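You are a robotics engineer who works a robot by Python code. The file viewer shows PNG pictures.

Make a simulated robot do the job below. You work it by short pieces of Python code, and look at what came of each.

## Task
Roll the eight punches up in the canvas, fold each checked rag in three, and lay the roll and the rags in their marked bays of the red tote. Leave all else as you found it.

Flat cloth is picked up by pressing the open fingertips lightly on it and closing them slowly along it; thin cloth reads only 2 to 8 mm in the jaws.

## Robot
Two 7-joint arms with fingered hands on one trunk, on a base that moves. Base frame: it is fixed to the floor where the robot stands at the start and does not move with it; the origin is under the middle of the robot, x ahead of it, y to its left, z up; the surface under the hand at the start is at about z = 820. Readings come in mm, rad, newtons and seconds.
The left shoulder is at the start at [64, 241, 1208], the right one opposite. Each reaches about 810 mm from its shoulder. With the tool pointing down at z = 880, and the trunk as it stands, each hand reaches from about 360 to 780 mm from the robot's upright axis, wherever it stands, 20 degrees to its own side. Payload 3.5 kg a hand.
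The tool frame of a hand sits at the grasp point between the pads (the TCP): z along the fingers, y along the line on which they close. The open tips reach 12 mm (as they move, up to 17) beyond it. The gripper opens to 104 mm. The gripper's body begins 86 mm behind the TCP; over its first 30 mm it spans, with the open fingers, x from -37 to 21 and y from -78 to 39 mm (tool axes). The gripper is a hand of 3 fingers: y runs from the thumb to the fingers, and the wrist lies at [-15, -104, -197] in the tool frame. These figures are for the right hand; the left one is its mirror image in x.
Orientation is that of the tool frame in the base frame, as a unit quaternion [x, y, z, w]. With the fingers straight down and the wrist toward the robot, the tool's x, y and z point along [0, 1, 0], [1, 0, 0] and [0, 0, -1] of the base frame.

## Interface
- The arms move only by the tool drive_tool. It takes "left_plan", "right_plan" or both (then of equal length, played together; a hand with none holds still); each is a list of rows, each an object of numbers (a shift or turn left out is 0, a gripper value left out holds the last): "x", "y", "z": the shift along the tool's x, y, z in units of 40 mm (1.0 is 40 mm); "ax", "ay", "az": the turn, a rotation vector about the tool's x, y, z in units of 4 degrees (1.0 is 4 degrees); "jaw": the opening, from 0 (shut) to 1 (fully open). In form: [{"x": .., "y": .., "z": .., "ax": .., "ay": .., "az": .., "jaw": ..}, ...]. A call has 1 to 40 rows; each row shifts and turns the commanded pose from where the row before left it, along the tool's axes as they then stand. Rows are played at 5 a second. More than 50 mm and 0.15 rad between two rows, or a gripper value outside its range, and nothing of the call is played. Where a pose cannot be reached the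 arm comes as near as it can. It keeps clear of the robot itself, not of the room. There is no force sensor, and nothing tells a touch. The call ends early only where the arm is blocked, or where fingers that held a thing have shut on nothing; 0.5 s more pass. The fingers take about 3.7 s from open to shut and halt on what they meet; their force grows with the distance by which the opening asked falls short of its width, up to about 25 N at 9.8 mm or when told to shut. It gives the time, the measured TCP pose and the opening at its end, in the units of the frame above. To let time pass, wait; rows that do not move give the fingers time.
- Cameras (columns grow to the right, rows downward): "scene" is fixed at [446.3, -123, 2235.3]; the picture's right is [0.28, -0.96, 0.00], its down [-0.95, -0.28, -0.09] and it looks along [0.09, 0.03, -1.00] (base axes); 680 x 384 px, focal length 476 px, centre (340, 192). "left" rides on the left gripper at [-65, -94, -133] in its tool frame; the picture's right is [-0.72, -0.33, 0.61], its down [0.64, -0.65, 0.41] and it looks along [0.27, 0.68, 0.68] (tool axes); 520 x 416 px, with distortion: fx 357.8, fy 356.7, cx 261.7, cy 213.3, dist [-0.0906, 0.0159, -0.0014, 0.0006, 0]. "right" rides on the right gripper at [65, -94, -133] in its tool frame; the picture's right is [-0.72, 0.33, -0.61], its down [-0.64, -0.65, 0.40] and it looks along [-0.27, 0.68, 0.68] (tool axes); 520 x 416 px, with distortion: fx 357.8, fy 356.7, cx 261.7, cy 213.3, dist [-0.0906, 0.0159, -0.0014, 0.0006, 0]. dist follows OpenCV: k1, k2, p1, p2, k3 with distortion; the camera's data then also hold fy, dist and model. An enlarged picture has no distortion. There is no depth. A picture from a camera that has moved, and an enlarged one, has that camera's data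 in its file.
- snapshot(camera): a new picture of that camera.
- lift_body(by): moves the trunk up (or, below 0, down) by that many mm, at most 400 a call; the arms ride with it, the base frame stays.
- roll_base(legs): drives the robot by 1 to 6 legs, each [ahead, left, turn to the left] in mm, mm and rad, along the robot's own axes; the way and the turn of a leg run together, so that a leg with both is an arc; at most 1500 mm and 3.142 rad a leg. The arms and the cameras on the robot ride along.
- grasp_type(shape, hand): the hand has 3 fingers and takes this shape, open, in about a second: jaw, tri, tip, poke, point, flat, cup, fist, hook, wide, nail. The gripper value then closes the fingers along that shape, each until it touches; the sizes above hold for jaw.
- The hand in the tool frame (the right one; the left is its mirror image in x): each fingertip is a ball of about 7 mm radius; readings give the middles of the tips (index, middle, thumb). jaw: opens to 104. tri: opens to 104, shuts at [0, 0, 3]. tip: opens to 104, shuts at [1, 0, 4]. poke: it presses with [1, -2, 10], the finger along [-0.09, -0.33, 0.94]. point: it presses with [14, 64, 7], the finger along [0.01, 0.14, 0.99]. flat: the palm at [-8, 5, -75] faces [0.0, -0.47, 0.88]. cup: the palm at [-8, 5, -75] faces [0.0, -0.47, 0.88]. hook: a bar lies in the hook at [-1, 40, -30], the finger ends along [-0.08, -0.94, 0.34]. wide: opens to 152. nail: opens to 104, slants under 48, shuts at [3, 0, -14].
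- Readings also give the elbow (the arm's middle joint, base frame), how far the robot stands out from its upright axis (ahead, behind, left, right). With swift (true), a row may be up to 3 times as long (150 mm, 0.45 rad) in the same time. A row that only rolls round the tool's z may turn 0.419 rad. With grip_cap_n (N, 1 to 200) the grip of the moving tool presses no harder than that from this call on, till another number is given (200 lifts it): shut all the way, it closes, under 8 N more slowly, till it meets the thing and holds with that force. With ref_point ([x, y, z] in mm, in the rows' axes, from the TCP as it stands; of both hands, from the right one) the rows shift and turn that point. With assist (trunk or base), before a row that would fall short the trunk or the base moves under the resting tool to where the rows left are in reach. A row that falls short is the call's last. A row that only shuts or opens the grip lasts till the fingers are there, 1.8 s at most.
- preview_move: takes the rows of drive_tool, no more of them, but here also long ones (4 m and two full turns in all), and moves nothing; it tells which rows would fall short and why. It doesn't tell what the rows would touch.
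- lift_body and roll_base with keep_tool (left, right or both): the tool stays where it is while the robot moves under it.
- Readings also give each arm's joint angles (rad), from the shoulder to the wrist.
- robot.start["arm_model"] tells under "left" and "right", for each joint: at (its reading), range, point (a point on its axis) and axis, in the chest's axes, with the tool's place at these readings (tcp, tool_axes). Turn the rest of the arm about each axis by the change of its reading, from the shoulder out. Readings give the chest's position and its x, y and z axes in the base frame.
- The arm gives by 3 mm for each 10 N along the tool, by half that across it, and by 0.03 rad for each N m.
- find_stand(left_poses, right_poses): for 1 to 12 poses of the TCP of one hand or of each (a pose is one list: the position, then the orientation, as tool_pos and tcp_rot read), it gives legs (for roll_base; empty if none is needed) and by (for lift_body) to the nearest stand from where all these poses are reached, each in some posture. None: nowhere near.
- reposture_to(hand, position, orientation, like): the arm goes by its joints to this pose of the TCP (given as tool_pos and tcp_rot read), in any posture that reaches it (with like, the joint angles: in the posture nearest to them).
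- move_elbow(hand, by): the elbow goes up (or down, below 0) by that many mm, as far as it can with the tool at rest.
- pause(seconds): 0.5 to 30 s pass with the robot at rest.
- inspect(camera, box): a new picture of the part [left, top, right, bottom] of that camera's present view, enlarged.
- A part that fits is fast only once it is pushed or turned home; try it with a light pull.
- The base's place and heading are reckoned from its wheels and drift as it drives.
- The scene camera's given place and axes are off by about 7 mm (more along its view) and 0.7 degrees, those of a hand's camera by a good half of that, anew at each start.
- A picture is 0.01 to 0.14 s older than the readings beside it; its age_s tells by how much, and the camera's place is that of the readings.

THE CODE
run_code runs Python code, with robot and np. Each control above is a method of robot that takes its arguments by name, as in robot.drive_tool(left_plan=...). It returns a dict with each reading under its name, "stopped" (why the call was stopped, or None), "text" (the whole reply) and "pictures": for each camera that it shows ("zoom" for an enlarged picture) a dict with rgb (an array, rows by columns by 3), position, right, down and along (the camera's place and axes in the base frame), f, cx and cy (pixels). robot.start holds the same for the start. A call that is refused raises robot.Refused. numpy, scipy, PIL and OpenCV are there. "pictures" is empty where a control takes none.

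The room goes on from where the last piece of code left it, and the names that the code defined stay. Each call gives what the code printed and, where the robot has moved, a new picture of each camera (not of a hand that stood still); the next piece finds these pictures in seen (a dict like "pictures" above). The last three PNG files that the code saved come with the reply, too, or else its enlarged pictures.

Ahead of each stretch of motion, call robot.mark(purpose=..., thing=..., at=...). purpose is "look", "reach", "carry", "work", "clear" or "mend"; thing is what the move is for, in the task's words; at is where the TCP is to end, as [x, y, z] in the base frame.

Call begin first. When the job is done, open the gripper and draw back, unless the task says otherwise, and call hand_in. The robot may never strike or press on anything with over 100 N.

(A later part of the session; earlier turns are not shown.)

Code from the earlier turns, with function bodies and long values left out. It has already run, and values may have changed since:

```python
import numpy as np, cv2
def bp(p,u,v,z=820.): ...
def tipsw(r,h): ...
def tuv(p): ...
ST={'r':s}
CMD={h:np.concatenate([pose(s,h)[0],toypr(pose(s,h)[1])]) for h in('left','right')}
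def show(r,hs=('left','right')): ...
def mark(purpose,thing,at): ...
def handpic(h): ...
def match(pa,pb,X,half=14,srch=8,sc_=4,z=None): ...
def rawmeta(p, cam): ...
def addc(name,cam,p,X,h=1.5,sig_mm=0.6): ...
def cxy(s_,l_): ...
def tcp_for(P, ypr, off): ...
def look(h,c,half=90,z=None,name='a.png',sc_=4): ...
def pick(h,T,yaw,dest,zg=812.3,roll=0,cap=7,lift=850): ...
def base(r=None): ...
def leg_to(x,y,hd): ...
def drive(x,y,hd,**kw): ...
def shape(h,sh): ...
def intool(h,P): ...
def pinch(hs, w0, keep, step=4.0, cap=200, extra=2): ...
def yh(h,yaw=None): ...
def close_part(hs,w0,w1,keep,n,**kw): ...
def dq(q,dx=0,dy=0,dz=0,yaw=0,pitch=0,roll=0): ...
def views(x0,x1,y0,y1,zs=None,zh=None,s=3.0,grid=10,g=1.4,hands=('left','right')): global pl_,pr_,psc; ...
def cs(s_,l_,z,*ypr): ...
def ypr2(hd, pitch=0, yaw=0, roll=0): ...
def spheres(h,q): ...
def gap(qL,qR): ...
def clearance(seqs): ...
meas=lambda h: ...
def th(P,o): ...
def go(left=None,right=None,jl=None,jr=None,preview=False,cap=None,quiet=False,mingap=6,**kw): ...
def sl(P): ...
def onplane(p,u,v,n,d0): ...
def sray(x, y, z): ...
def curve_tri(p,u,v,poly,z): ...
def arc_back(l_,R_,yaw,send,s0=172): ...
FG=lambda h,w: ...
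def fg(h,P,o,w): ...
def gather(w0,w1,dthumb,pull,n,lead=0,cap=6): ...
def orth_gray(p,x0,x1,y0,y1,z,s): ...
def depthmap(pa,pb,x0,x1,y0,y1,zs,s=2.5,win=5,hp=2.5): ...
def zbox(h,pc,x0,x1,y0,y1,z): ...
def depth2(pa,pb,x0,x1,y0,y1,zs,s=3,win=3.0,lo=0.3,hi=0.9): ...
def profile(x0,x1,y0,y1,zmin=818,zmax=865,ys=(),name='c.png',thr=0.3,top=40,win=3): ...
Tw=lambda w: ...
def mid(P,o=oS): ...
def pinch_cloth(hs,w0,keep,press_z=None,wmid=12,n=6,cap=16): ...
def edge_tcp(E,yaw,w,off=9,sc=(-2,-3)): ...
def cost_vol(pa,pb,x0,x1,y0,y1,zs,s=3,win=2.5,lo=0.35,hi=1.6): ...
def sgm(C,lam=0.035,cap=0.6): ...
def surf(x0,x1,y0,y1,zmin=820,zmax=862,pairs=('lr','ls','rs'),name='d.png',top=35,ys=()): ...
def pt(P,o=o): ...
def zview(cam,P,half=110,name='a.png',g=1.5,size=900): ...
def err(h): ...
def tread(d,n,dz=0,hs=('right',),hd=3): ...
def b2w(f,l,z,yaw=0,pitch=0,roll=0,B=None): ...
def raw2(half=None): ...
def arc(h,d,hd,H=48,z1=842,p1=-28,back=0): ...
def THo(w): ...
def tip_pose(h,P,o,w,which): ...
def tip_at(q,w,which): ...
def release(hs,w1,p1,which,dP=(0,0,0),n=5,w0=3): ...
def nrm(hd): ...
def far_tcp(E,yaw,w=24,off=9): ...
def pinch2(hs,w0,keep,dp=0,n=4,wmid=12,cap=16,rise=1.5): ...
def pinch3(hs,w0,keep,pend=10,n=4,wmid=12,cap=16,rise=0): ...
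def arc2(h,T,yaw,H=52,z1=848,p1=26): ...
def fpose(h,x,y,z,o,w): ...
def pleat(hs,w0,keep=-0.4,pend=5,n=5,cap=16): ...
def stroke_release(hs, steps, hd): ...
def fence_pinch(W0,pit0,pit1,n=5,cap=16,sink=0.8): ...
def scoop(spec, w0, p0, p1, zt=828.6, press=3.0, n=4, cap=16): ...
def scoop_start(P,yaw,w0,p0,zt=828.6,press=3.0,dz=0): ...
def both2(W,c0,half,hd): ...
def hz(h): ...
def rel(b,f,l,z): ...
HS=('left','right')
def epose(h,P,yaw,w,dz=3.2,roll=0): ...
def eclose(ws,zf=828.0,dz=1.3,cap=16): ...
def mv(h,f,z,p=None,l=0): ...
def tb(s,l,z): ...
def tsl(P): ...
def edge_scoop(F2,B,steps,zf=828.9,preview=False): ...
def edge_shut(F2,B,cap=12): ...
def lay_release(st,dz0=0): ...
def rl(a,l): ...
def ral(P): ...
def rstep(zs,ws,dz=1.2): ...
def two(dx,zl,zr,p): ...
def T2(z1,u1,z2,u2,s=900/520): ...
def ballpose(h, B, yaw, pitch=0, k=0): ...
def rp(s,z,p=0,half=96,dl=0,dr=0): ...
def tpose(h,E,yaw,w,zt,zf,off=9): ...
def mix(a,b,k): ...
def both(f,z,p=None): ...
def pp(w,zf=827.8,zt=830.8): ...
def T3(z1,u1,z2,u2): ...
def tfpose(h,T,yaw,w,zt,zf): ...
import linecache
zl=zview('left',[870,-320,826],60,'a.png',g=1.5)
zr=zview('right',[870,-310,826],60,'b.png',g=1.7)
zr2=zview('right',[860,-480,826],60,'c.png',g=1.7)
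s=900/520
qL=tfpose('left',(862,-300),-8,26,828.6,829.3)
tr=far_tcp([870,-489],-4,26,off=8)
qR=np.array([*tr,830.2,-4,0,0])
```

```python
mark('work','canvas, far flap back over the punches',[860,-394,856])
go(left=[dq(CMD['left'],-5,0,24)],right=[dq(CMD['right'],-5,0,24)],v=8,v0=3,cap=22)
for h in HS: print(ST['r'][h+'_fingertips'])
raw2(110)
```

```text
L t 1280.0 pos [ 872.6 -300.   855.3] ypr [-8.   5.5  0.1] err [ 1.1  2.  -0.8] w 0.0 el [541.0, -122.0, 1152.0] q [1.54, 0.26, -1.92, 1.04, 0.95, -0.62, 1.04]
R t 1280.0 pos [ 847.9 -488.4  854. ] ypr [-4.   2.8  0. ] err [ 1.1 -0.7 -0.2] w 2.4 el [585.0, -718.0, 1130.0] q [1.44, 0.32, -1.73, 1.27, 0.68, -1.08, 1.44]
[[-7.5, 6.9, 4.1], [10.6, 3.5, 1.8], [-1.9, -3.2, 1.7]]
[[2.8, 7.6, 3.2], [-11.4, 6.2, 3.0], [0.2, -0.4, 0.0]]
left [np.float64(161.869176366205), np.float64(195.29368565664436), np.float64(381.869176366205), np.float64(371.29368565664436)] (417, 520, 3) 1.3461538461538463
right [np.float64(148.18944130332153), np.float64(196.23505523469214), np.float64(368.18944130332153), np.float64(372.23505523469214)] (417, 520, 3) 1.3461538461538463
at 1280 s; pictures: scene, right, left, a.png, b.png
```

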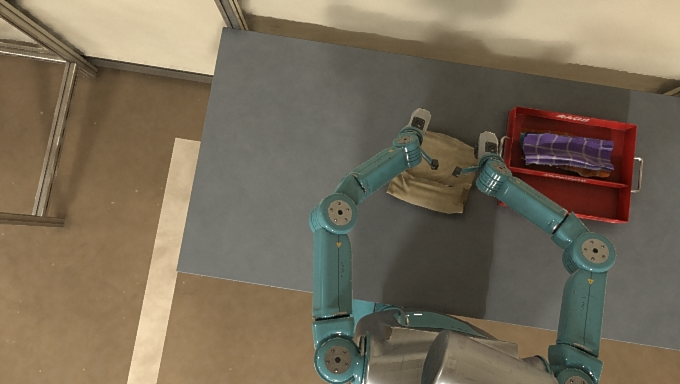

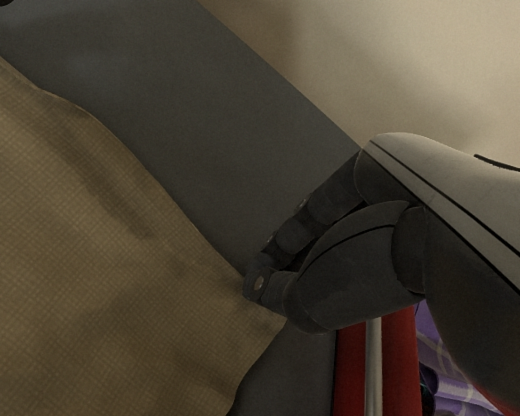

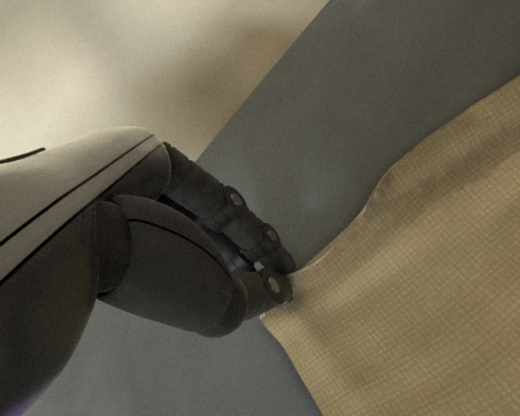

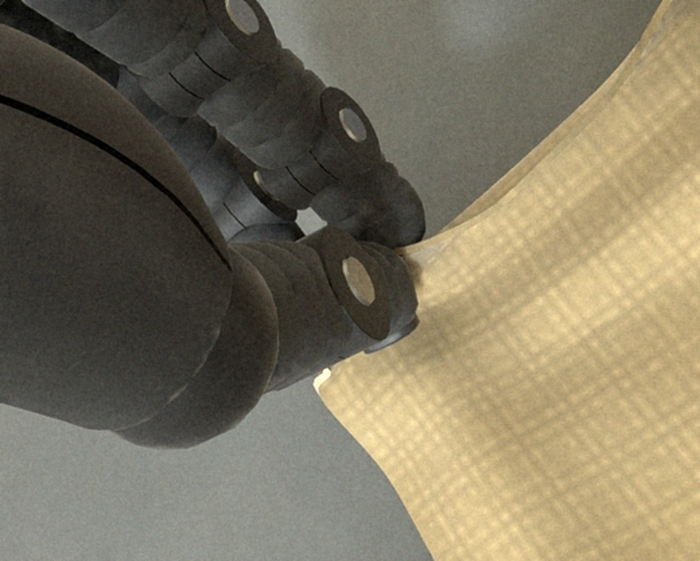

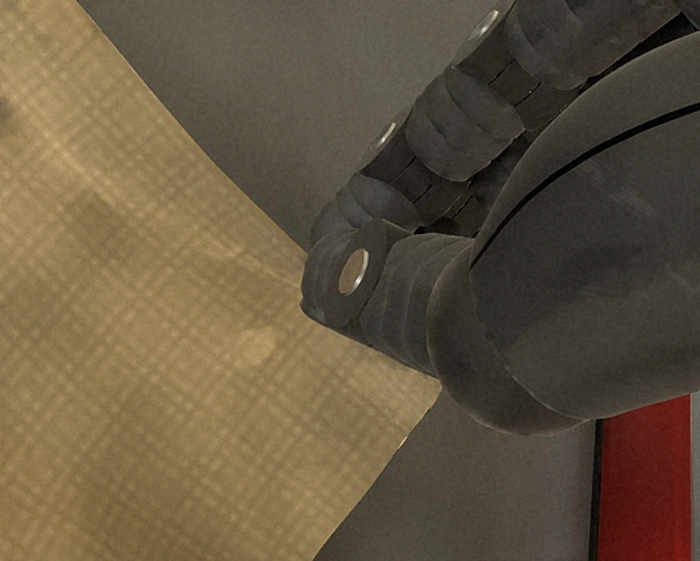

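```python
def arcp(h,F,R,th,yaw,p):
    t=np.radians(th); xy=np.array(F)+nrm(-4)*R*np.cos(t)
    return (*xy,822+4+R*np.sin(t),yaw,p,0)
FL=(724,-291); FR=(729,-479)
WL=[arcp('left',FL,R,t,-8,p) for R,t,p in((147,35,4),(146,60,2),(146,85,0))]
WR=[arcp('right',FR,R,t,-4,p) for R,t,p in((122,35,2),(122,60,1),(123,85,0))]
print(np.round(WL),np.round(WR))
mark('work','canvas, far flap back over the punches',WR[-1][:3])
go(left=WL,right=WR,v=13,v0=5,v1=4,blend=25,cap=22)
for h in HS: print(ST['r'][h+'_fingertips'])
views(620,860,-530,-240,zs=832,zh=830,s=3.2)
```

```text
[[ 844. -299.  910.   -8.    4.    0.]
 [ 797. -296.  952.   -8.    2.    0.]
 [ 737. -292.  971.   -8.    0.    0.]] [[ 829. -486.  896.   -4.    2.    0.]
 [ 790. -483.  932.   -4.    1.    0.]
 [ 740. -480.  949.   -4.    0.    0.]]
L t 1283.7 pos [ 737.3 -290.3  970.1] ypr [-7.9  0.3 -0.2] err [ 0.6  1.6 -1.3] w 0.0 el [501.0, -25.0, 1239.0] q [1.85, 0.61, -1.9, 1.88, 0.97, -1.03, 1.28]
R t 1283.7 pos [ 741.1 -480.6  948.3] ypr [-3.8  0.1 -0.2] err [ 1.4 -0.9 -0.2] w 2.4 el [585.0, -761.0, 1181.0] q [1.61, 0.46, -1.67, 1.86, 0.8, -1.47, 1.63]
[[-7.5, 6.9, 4.1], [10.6, 3.5, 1.8], [-1.9, -3.2, 1.7]]
[[2.8, 7.6, 3.2], [-11.4, 6.2, 3.0], [0.2, -0.4, 0.0]]
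[ 635.9 -340.1 1102.5] [ 648.  -406.3 1085. ]
at 1284 s; pictures: scene, right, left, c.png, a.png, b.png
```

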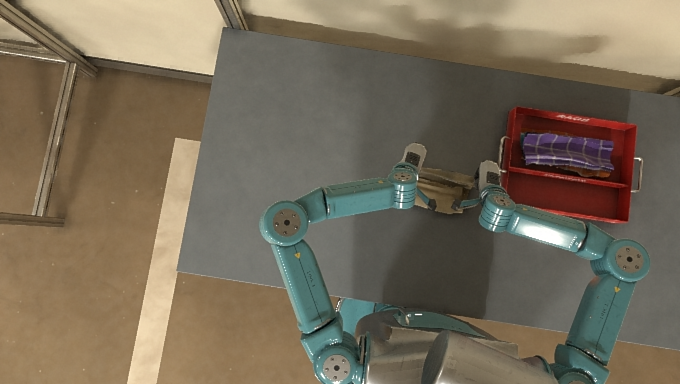

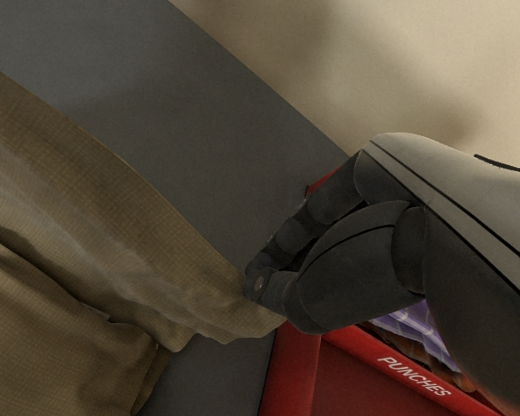

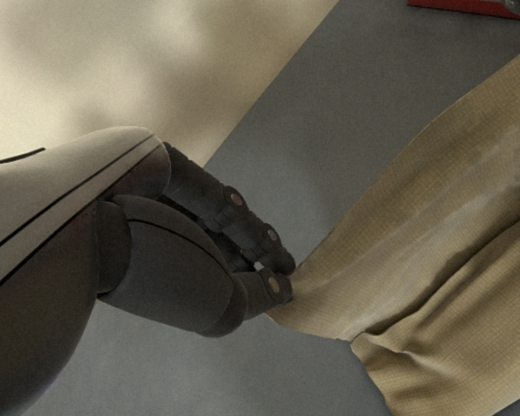

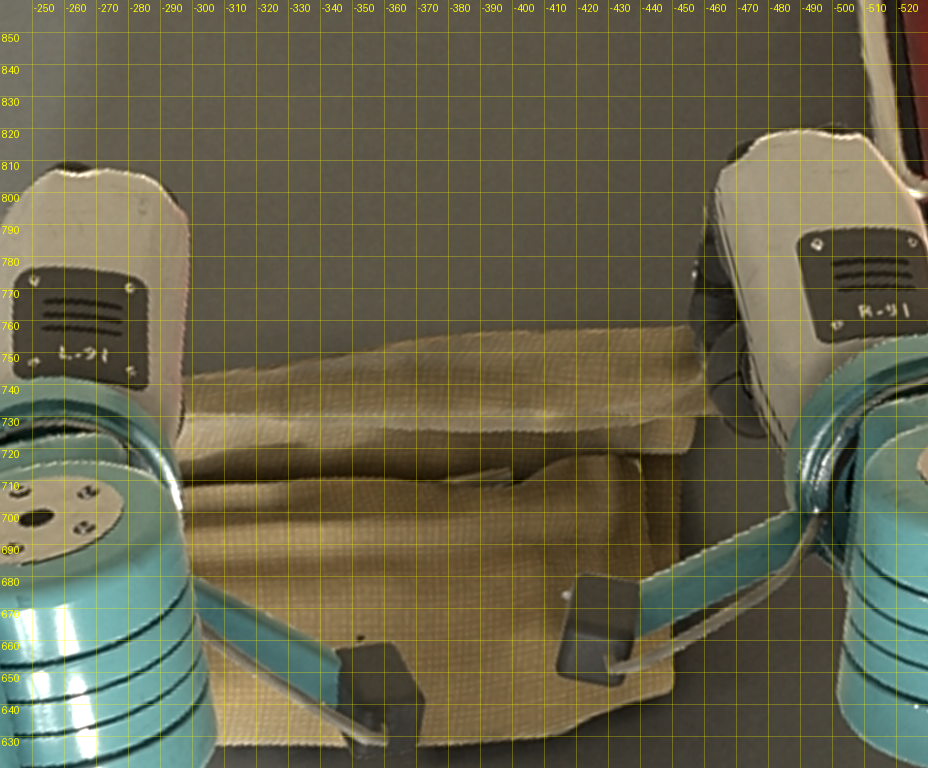

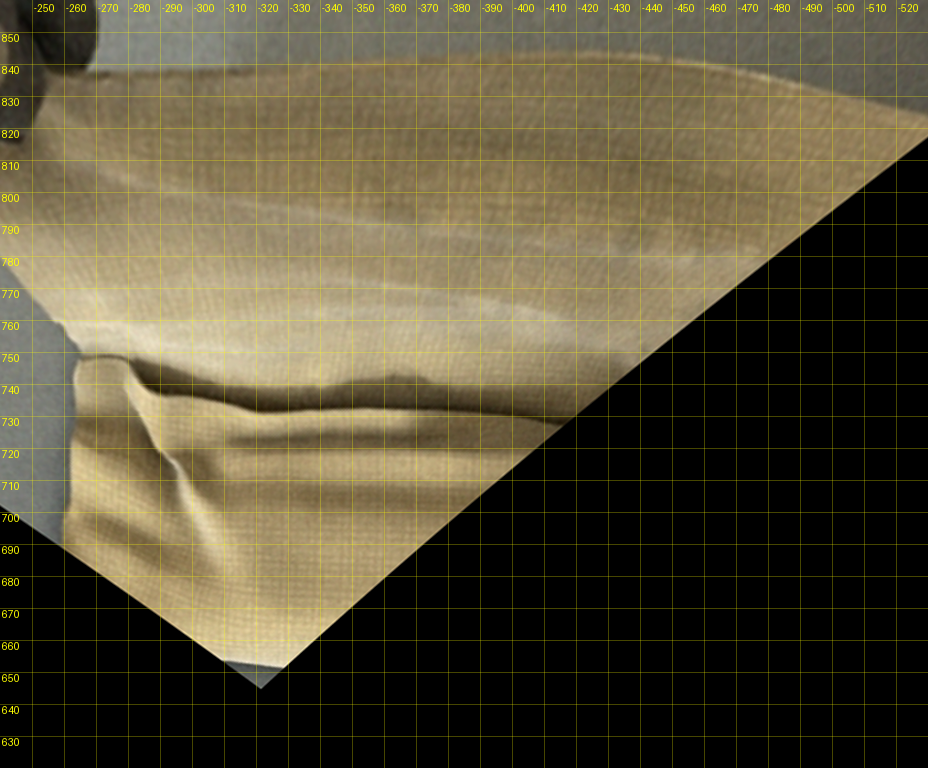

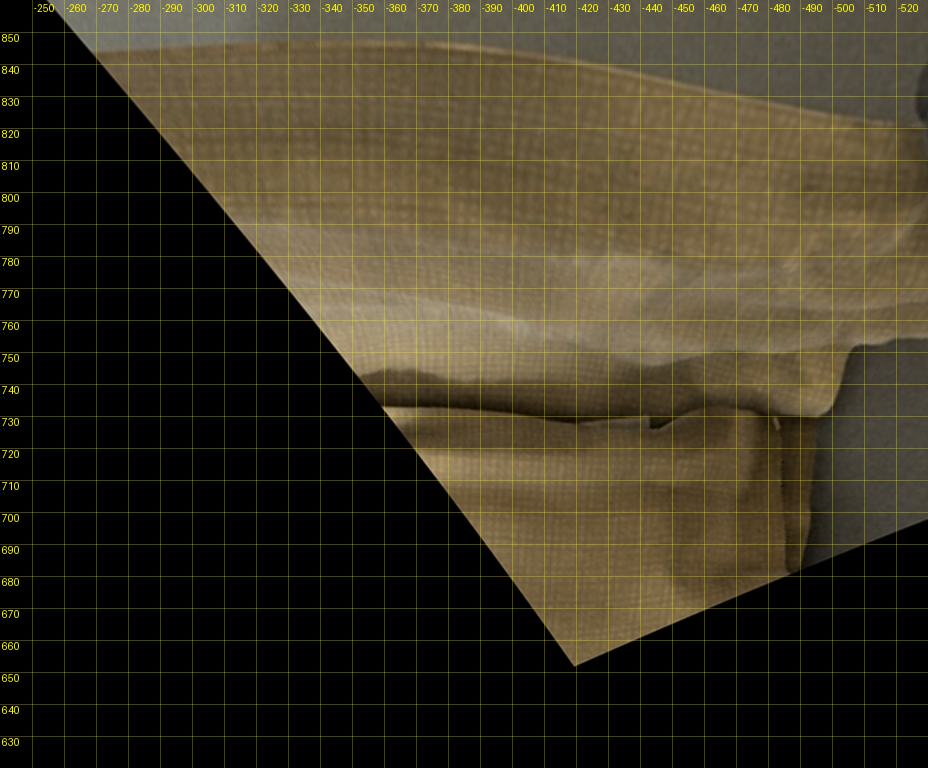

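```python
def arcq(F,R,th,yaw,p):
    t=np.radians(th); xy=np.array(F[:2])+nrm(-4)*R*np.cos(t)
    return (*xy,F[2]+4+R*np.sin(t),yaw,p,0)
GL=(720,-290,834); GR=(730,-479,832)
WL=[arcq(GL,R,t,-9,p) for R,t,p in((138,105,-2),(139,125,-4),(139,147,-6))]
WR=[arcq(GR,R,t,-3,p) for R,t,p in((117,105,-2),(117,125,-4),(117,147,-6))]
print(np.round(WL),np.round(WR))
mark('work','canvas, far flap back over the punches',WR[-1][:3])
go(left=WL,right=WR,v=12,v0=5,v1=4,blend=25,cap=22)
for h in HS: print(ST['r'][h+'_fingertips'])
views(560,800,-530,-240,zs=835,zh=835,s=3.2)
```

```text
[[ 684. -288.  971.   -9.   -2.    0.]
 [ 640. -284.  952.   -9.   -4.    0.]
 [ 604. -282.  914.   -9.   -6.    0.]] [[ 700. -477.  949.   -3.   -2.    0.]
 [ 663. -474.  932.   -3.   -4.    0.]
 [ 632. -472.  900.   -3.   -6.    0.]]
L t 1287.1 pos [ 604.9 -280.4  913. ] ypr [-9.1 -6.  -0.2] err [ 1.2  1.5 -0.7] w 0.0 el [477.0, 8.0, 1213.0] q [1.77, 0.74, -2.0, 2.3, 0.78, -1.18, 1.54]
R t 1287.1 pos [ 632.7 -472.8  899.8] ypr [-2.9 -5.8  0. ] err [ 0.6 -0.6  0.1] w 2.4 el [580.0, -759.0, 1145.0] q [1.49, 0.45, -1.73, 2.12, 0.76, -1.61, 1.85]
[[-7.5, 6.9, 4.1], [10.6, 3.5, 1.8], [-1.9, -3.2, 1.7]]
[[2.8, 7.6, 3.2], [-11.4, 6.2, 3.0], [0.2, -0.4, 0.0]]
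[ 517.2 -330.7 1054.8] [ 553.1 -401.2 1046.2]
at 1287 s; pictures: scene, right, left, c.png, a.png, b.png
```

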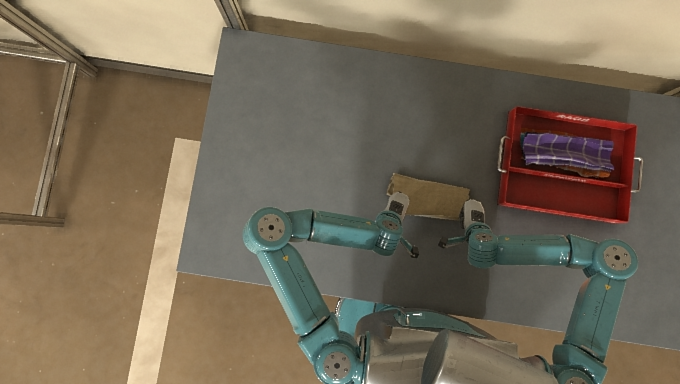

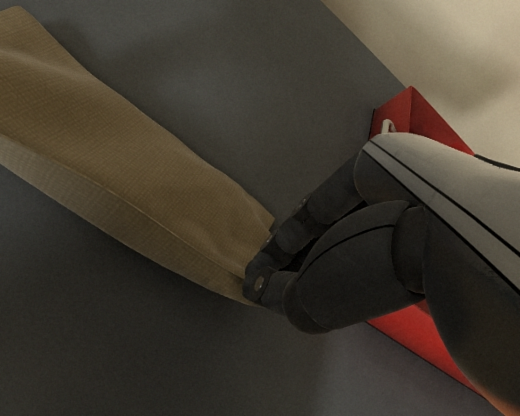

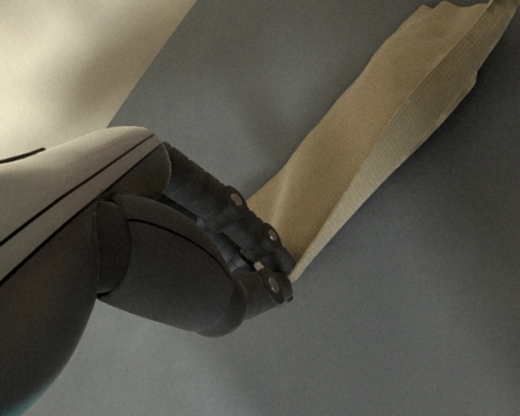

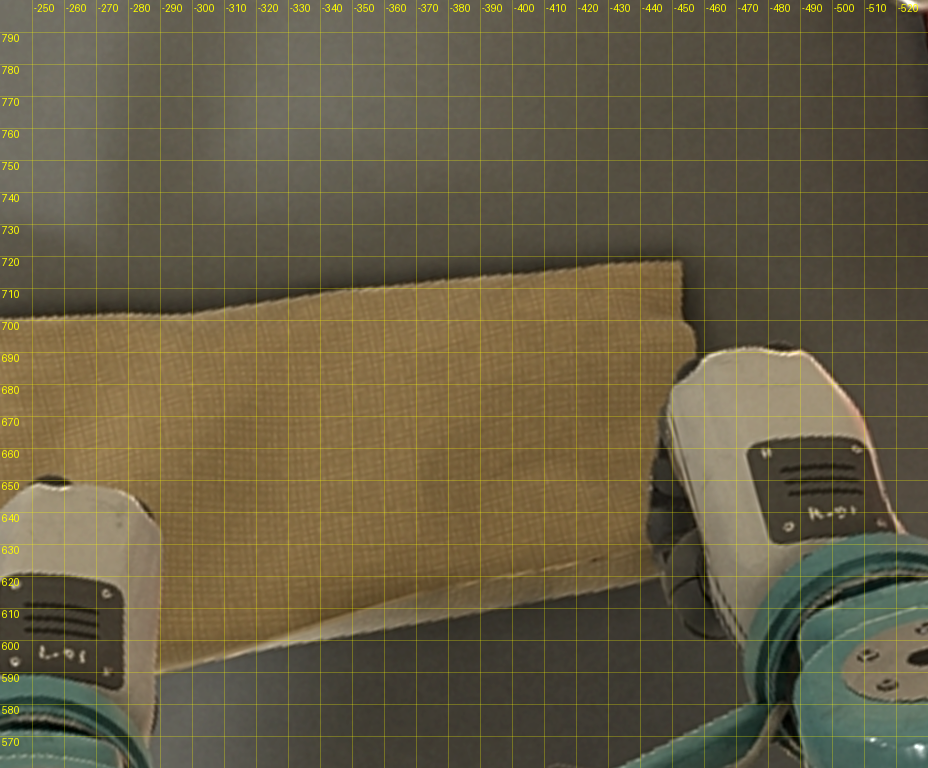

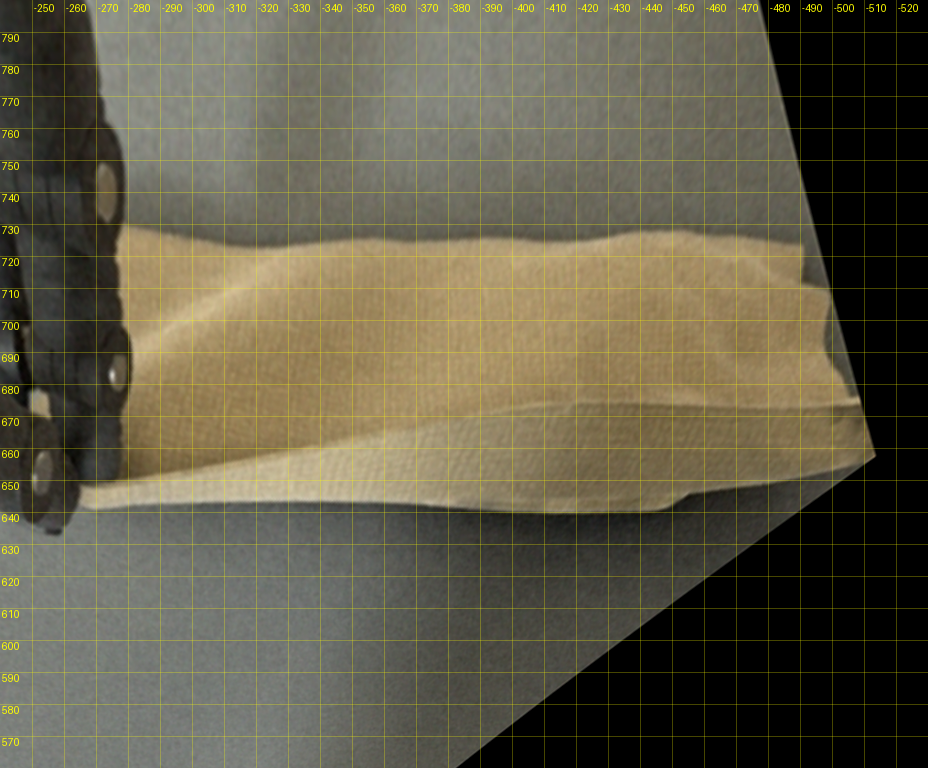

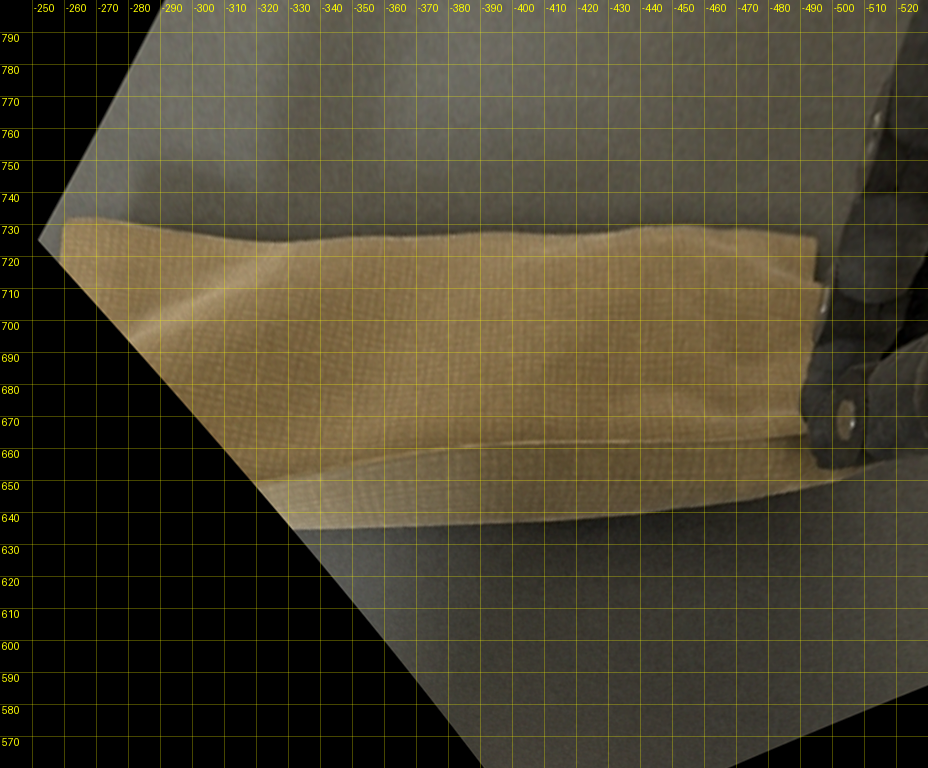

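```python
mark('work','canvas, far flap back over the punches',(624,-471,844))
WL=[(589,-281,882,-9,6,0),(584,-280,858,-9,15,0),(586,-280,843,-9,18,0)]
WR=[(621,-471,877,-3,6,0),(619,-471,857,-3,15,0),(622,-471,843,-3,18,0)]
go(left=WL,right=WR,v=9,v0=5,v1=3,blend=15,cap=22)
for h in HS: print(ST['r'][h+'_fingertips'],np.round(tipsw(ST['r'],h)[:,2],1))
views(540,780,-530,-240,zs=830,zh=830,s=3.2)
```

```text
L t 1290.4 pos [ 586.4 -278.9  842.1] ypr [-9.1 17.9  0. ] err [ 0.4  1.1 -0.9] w 0.0 el [450.0, 14.0, 1116.0] q [1.36, 0.77, -2.18, 2.35, -0.23, -1.36, 1.87]
R t 1290.4 pos [ 622.3 -471.4  843.2] ypr [-2.9 17.8  0. ] err [ 0.3 -0.4  0.2] w 2.4 el [573.0, -717.0, 1094.0] q [1.35, 0.3, -2.07, 2.13, 0.16, -1.84, 2.15]
[[-7.5, 6.9, 4.1], [10.6, 3.5, 1.8], [-1.9, -3.2, 1.7]] [840.3 841.5 839.5]
[[2.8, 7.6, 3.2], [-11.4, 6.2, 3.0], [0.2, -0.4, 0.0]] [842.5 842.2 843.1]
[ 448.5 -321.4  939.2] [ 491.1 -397.3  944. ]
at 1290 s; pictures: scene, right, left, c.png, a.png, b.png
```

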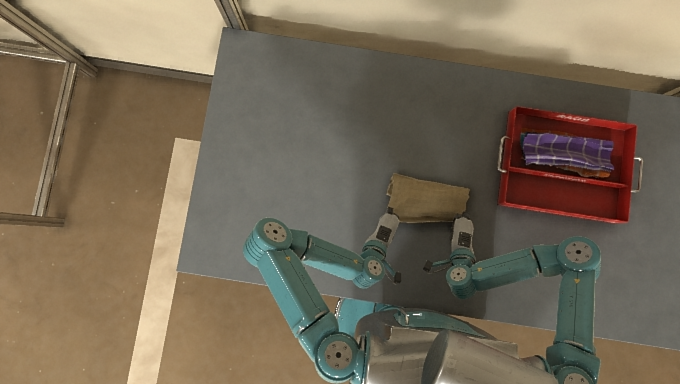

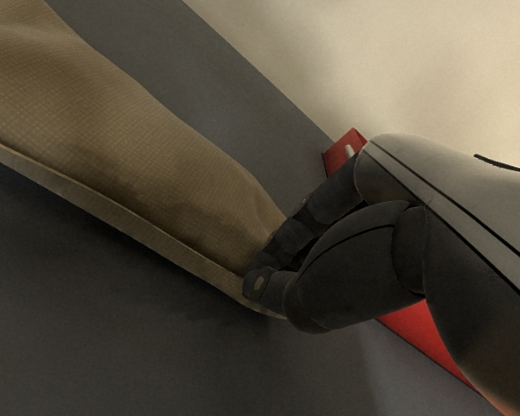

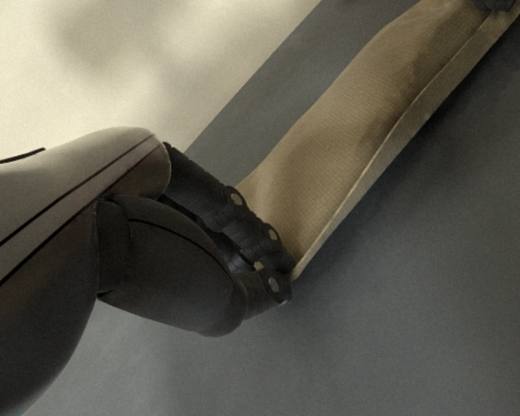

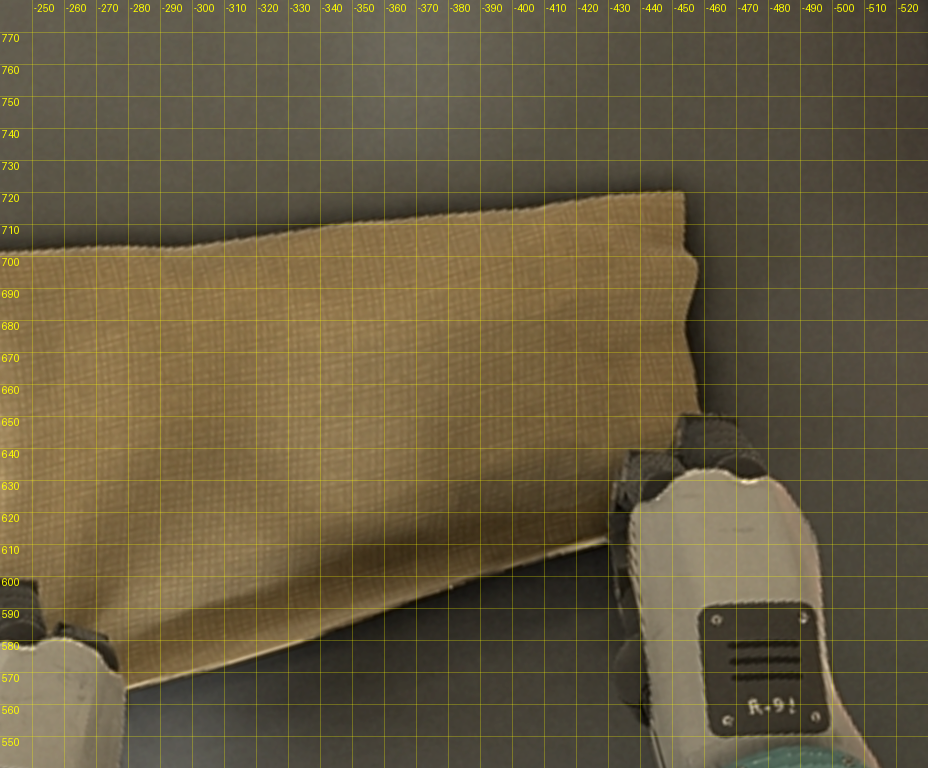

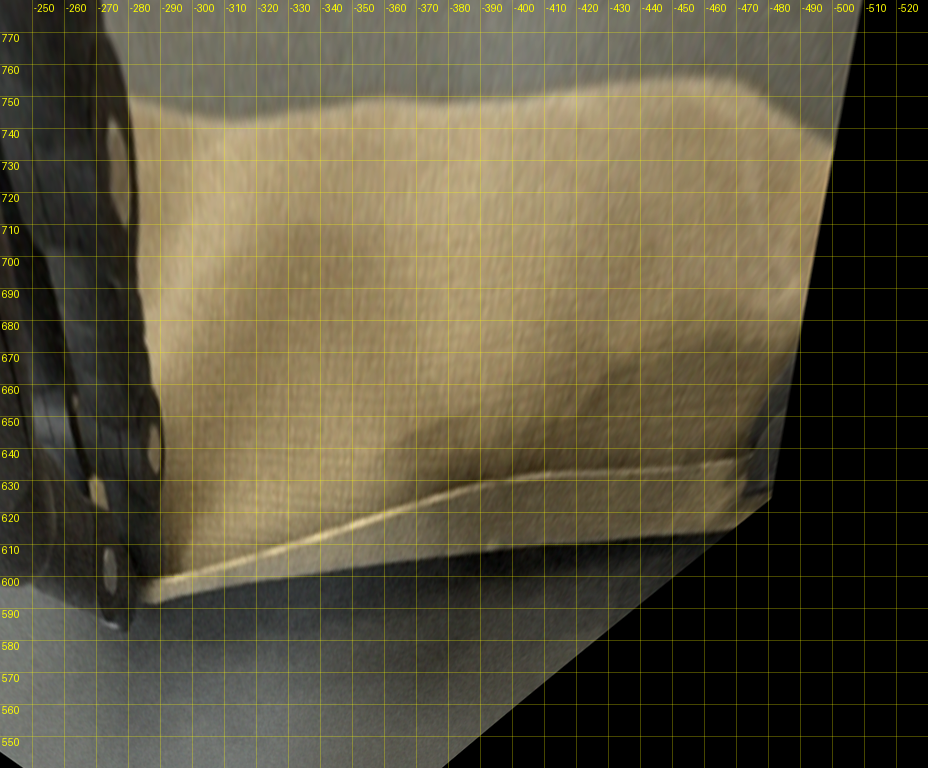

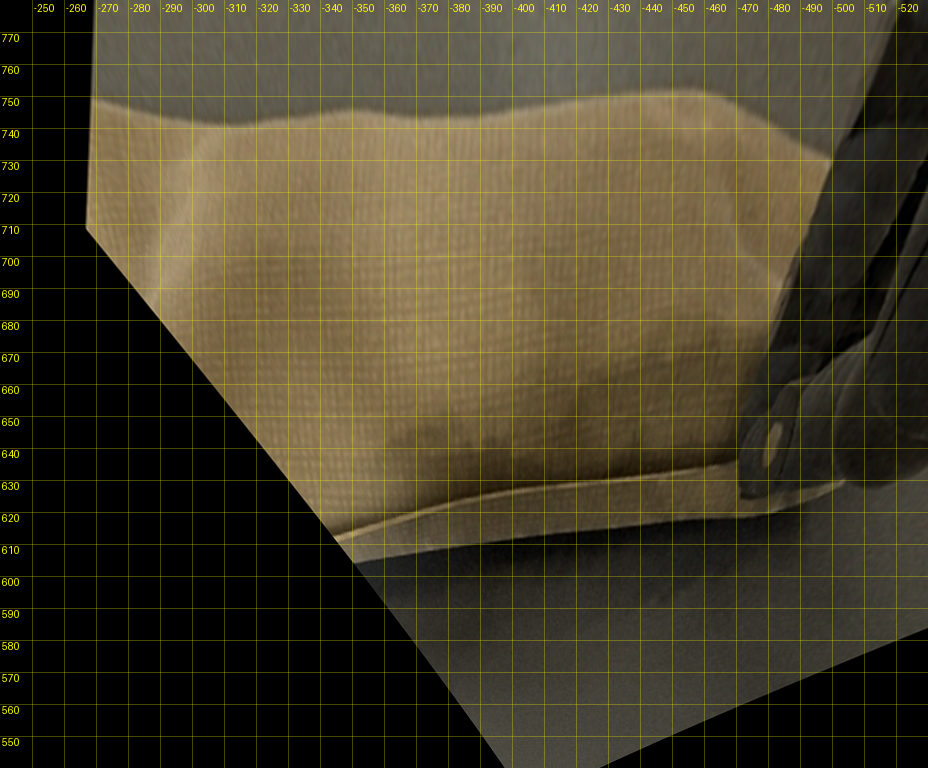

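```python
mark('clear','canvas, far edge',(622,-471,865))
release(HS,18,12,'f',dP=(0,0,1),n=3)
mark('reach','punch roll, rear side at both ends',(655,-474,868))
go(left=[dq(CMD['left'],3,0,22,0,-3),(625,-284,876,-6,4,0),(660,-287,870,-5,0,0)],right=[dq(CMD['right'],3,0,22,0,-3),(635,-472,874,0,4,0),(653,-474,870,0,0,0)],jl={1:32},jr={1:32},v=12,v1=4,blend=12)
views(560,780,-530,-240,zs=830,zh=828,s=3.2)
```

```text
L t 1291.5 pos [ 579.4 -276.5  842. ] ypr [-9.  12.1 -0.1] err [ 0.5  2.4 -1.4] w 19.6 el [454.0, 15.0, 1129.0] q [1.42, 0.78, -2.17, 2.37, -0.07, -1.32, 1.84]
R t 1291.5 pos [ 615.1 -471.1  842.9] ypr [-3.  12.1 -0.1] err [ 0.3 -0.5 -0.5] w 17.2 el [573.0, -725.0, 1098.0] q [1.35, 0.33, -2.01, 2.14, 0.26, -1.78, 2.12]
[[594.0, -285.0, 841.0], [597.0, -268.0, 841.0], [563.0, -274.0, 835.0]]
[[632.0, -466.0, 843.0], [632.0, -483.0, 842.0], [599.0, -470.0, 836.0]]
L t 1294.0 pos [ 661.2 -285.5  868.8] ypr [-5.3  0.1 -0.1] err [ 1.2  1.5 -1.2] w 32.8 el [493.0, -14.0, 1181.0] q [1.64, 0.65, -2.03, 2.09, 0.56, -1.11, 1.64]
R t 1294.0 pos [ 653.9 -474.3  869.5] ypr [ 0.   0.1 -0.2] err [ 0.9 -0.3 -0.5] w 30.8 el [579.0, -758.0, 1138.0] q [1.48, 0.45, -1.85, 2.07, 0.58, -1.52, 1.87]
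[ 562.6 -340.3 1001.5] [ 555.9 -406.5 1006.2]
at 1294 s; pictures: scene, right, left, c.png, a.png, b.png
```

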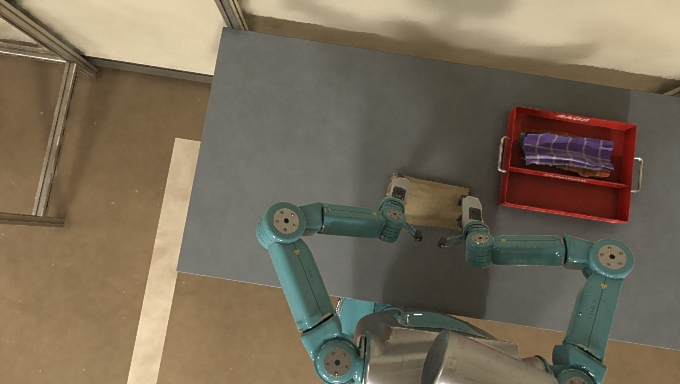

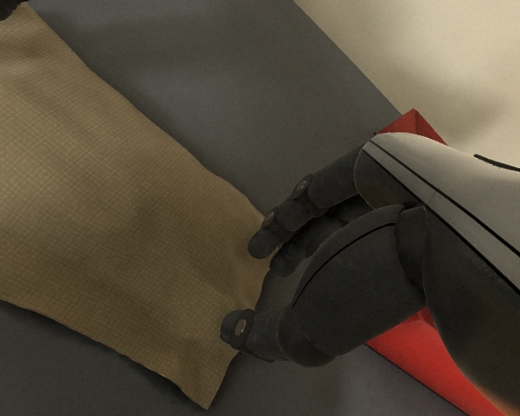

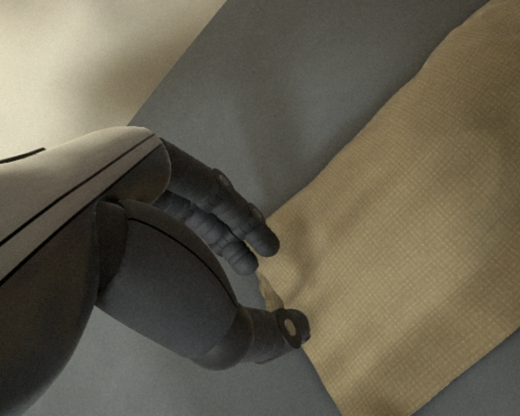

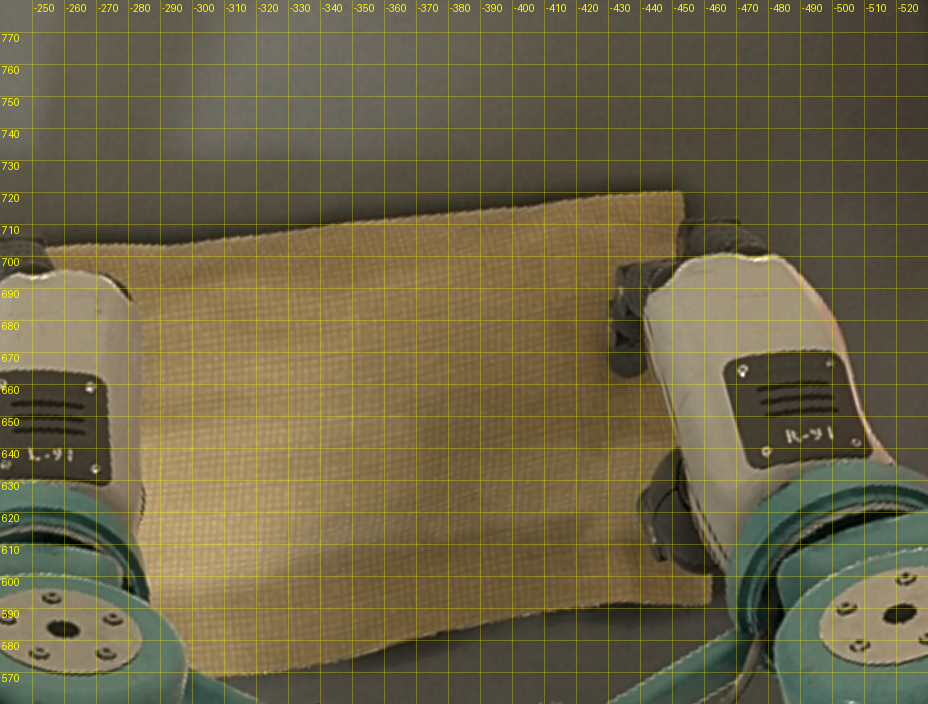

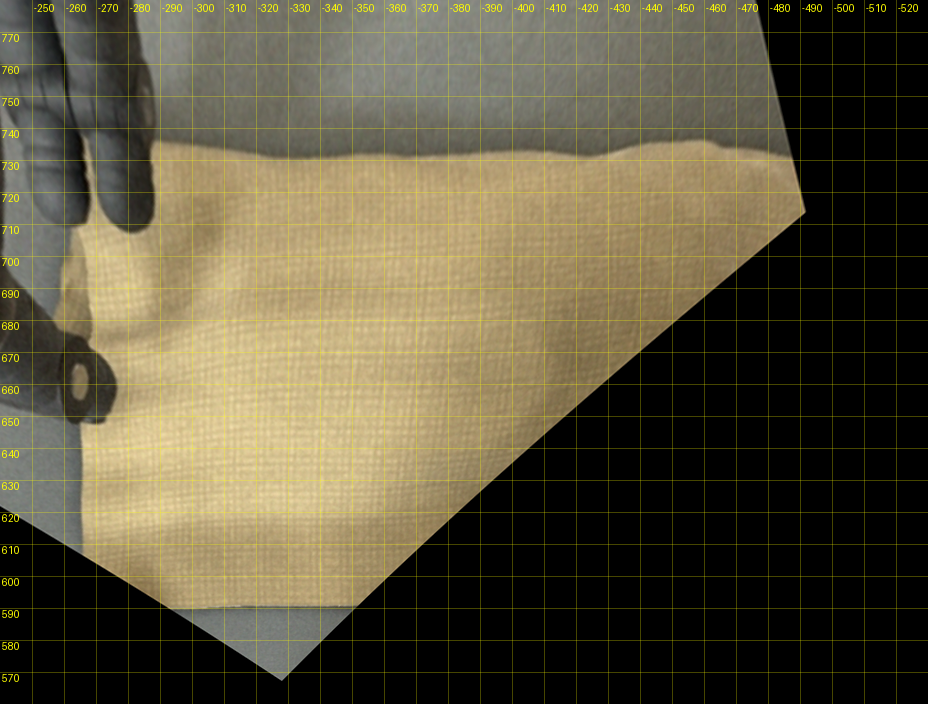

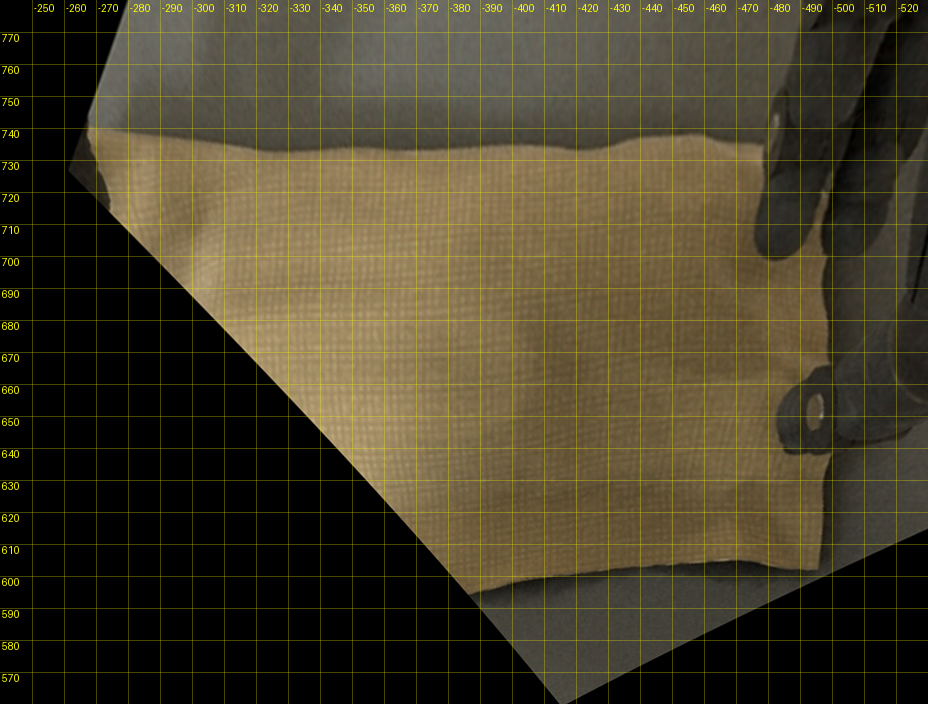

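```python
zl=zview('left',[680,-285,830],100,'a.png',g=1.5)
zr=zview('right',[670,-470,830],100,'b.png',g=2.0)
zs=zview('scene',[655,-345,835],36,'c.png',g=1.6,size=1000)
```

```text
left [np.float64(197.09052768455126), np.float64(198.67120349671723), np.float64(397.09052768455126), np.float64(358.6712034967172)] (417, 520, 3) 1.7307692307692308
right [np.float64(122.505577254782), np.float64(197.16940587606405), np.float64(322.505577254782), np.float64(357.16940587606405)] (417, 520, 3) 1.7307692307692308
scene [np.float64(393.1135484782466), np.float64(170.20846579045642), np.float64(465.1135484782466), np.float64(227.80846579045644)] (384, 680, 3) 1.4705882352941178
at 1294 s; pictures: a.png, b.png, c.png
```

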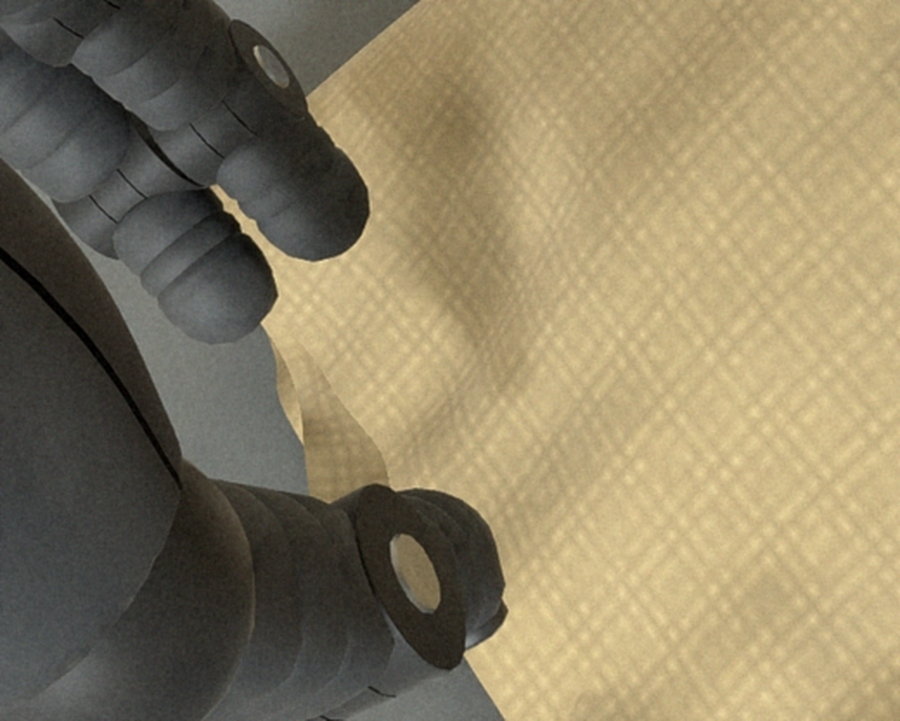

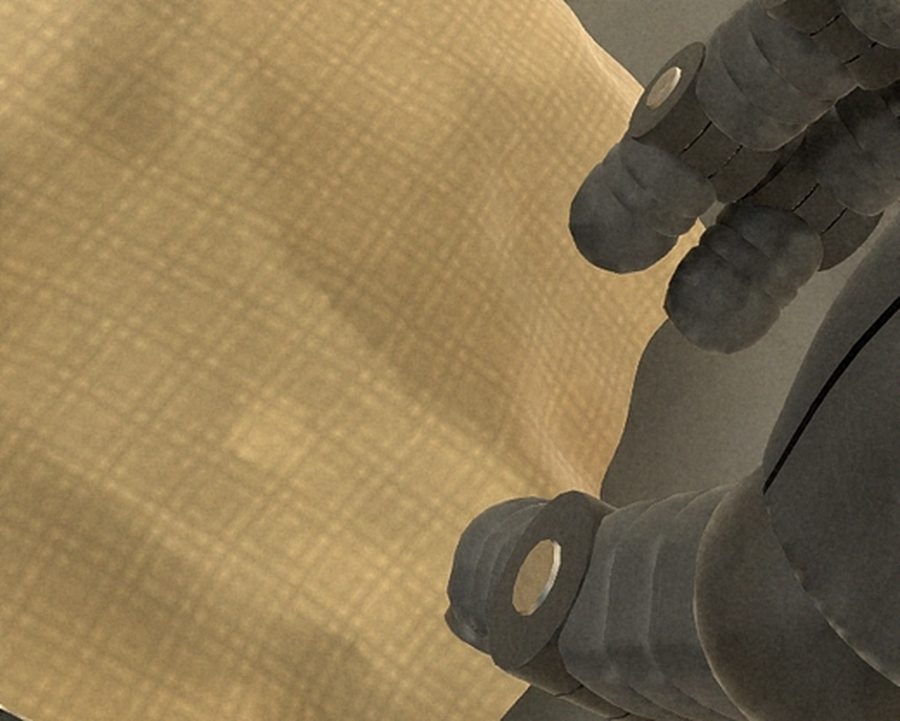

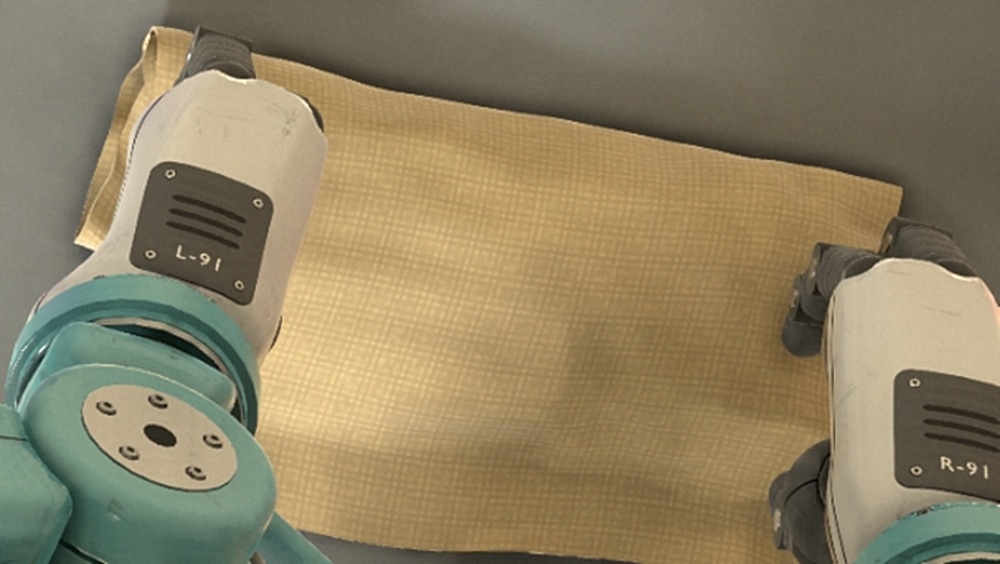

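```python
qL=tfpose('left',(636,-288),-5,32,829.3,831.8); qR=tfpose('right',(630,-471.5),0,32,828.6,831.2)
print(np.round(qL,1),np.round(qR,1),gap(qL,qR))
mark('reach','punch roll, rear side at both ends',qR[:3])
go(left=[dq(qL,0,0,14),qL],right=[dq(qR,0,0,14),qR],v=9,v1=2.5,blend=8,quiet=True)
for h in HS: print(np.round(tipsw(ST['r'],h),1).tolist(),np.round(err(h),1))
raw2(110)
```

```text
[ 658.6 -290.   833.7   -5.     4.6    0. ] [ 652.7 -471.5  833.     0.     4.8    0. ] (np.float64(18.9), (np.int64(0), np.int64(0)))
[[681.6, -296.4, 832.6], [683.5, -279.7, 832.0], [635.6, -286.2, 830.1]] [0.8 1.7 0.9]
[[676.6, -465.5, 833.8], [676.4, -482.4, 833.2], [629.5, -472.4, 830.0]] [ 0.6 -0.3  1.8]
left [np.float64(161.6447708615549), np.float64(195.6625419467988), np.float64(381.6447708615549), np.float64(371.6625419467988)] (417, 520, 3) 1.3461538461538463
right [np.float64(148.34758365070053), np.float64(195.94405049667387), np.float64(368.3475836507005), np.float64(371.94405049667387)] (417, 520, 3) 1.3461538461538463
at 1296 s; pictures: scene, right, left, a.png, b.png
```

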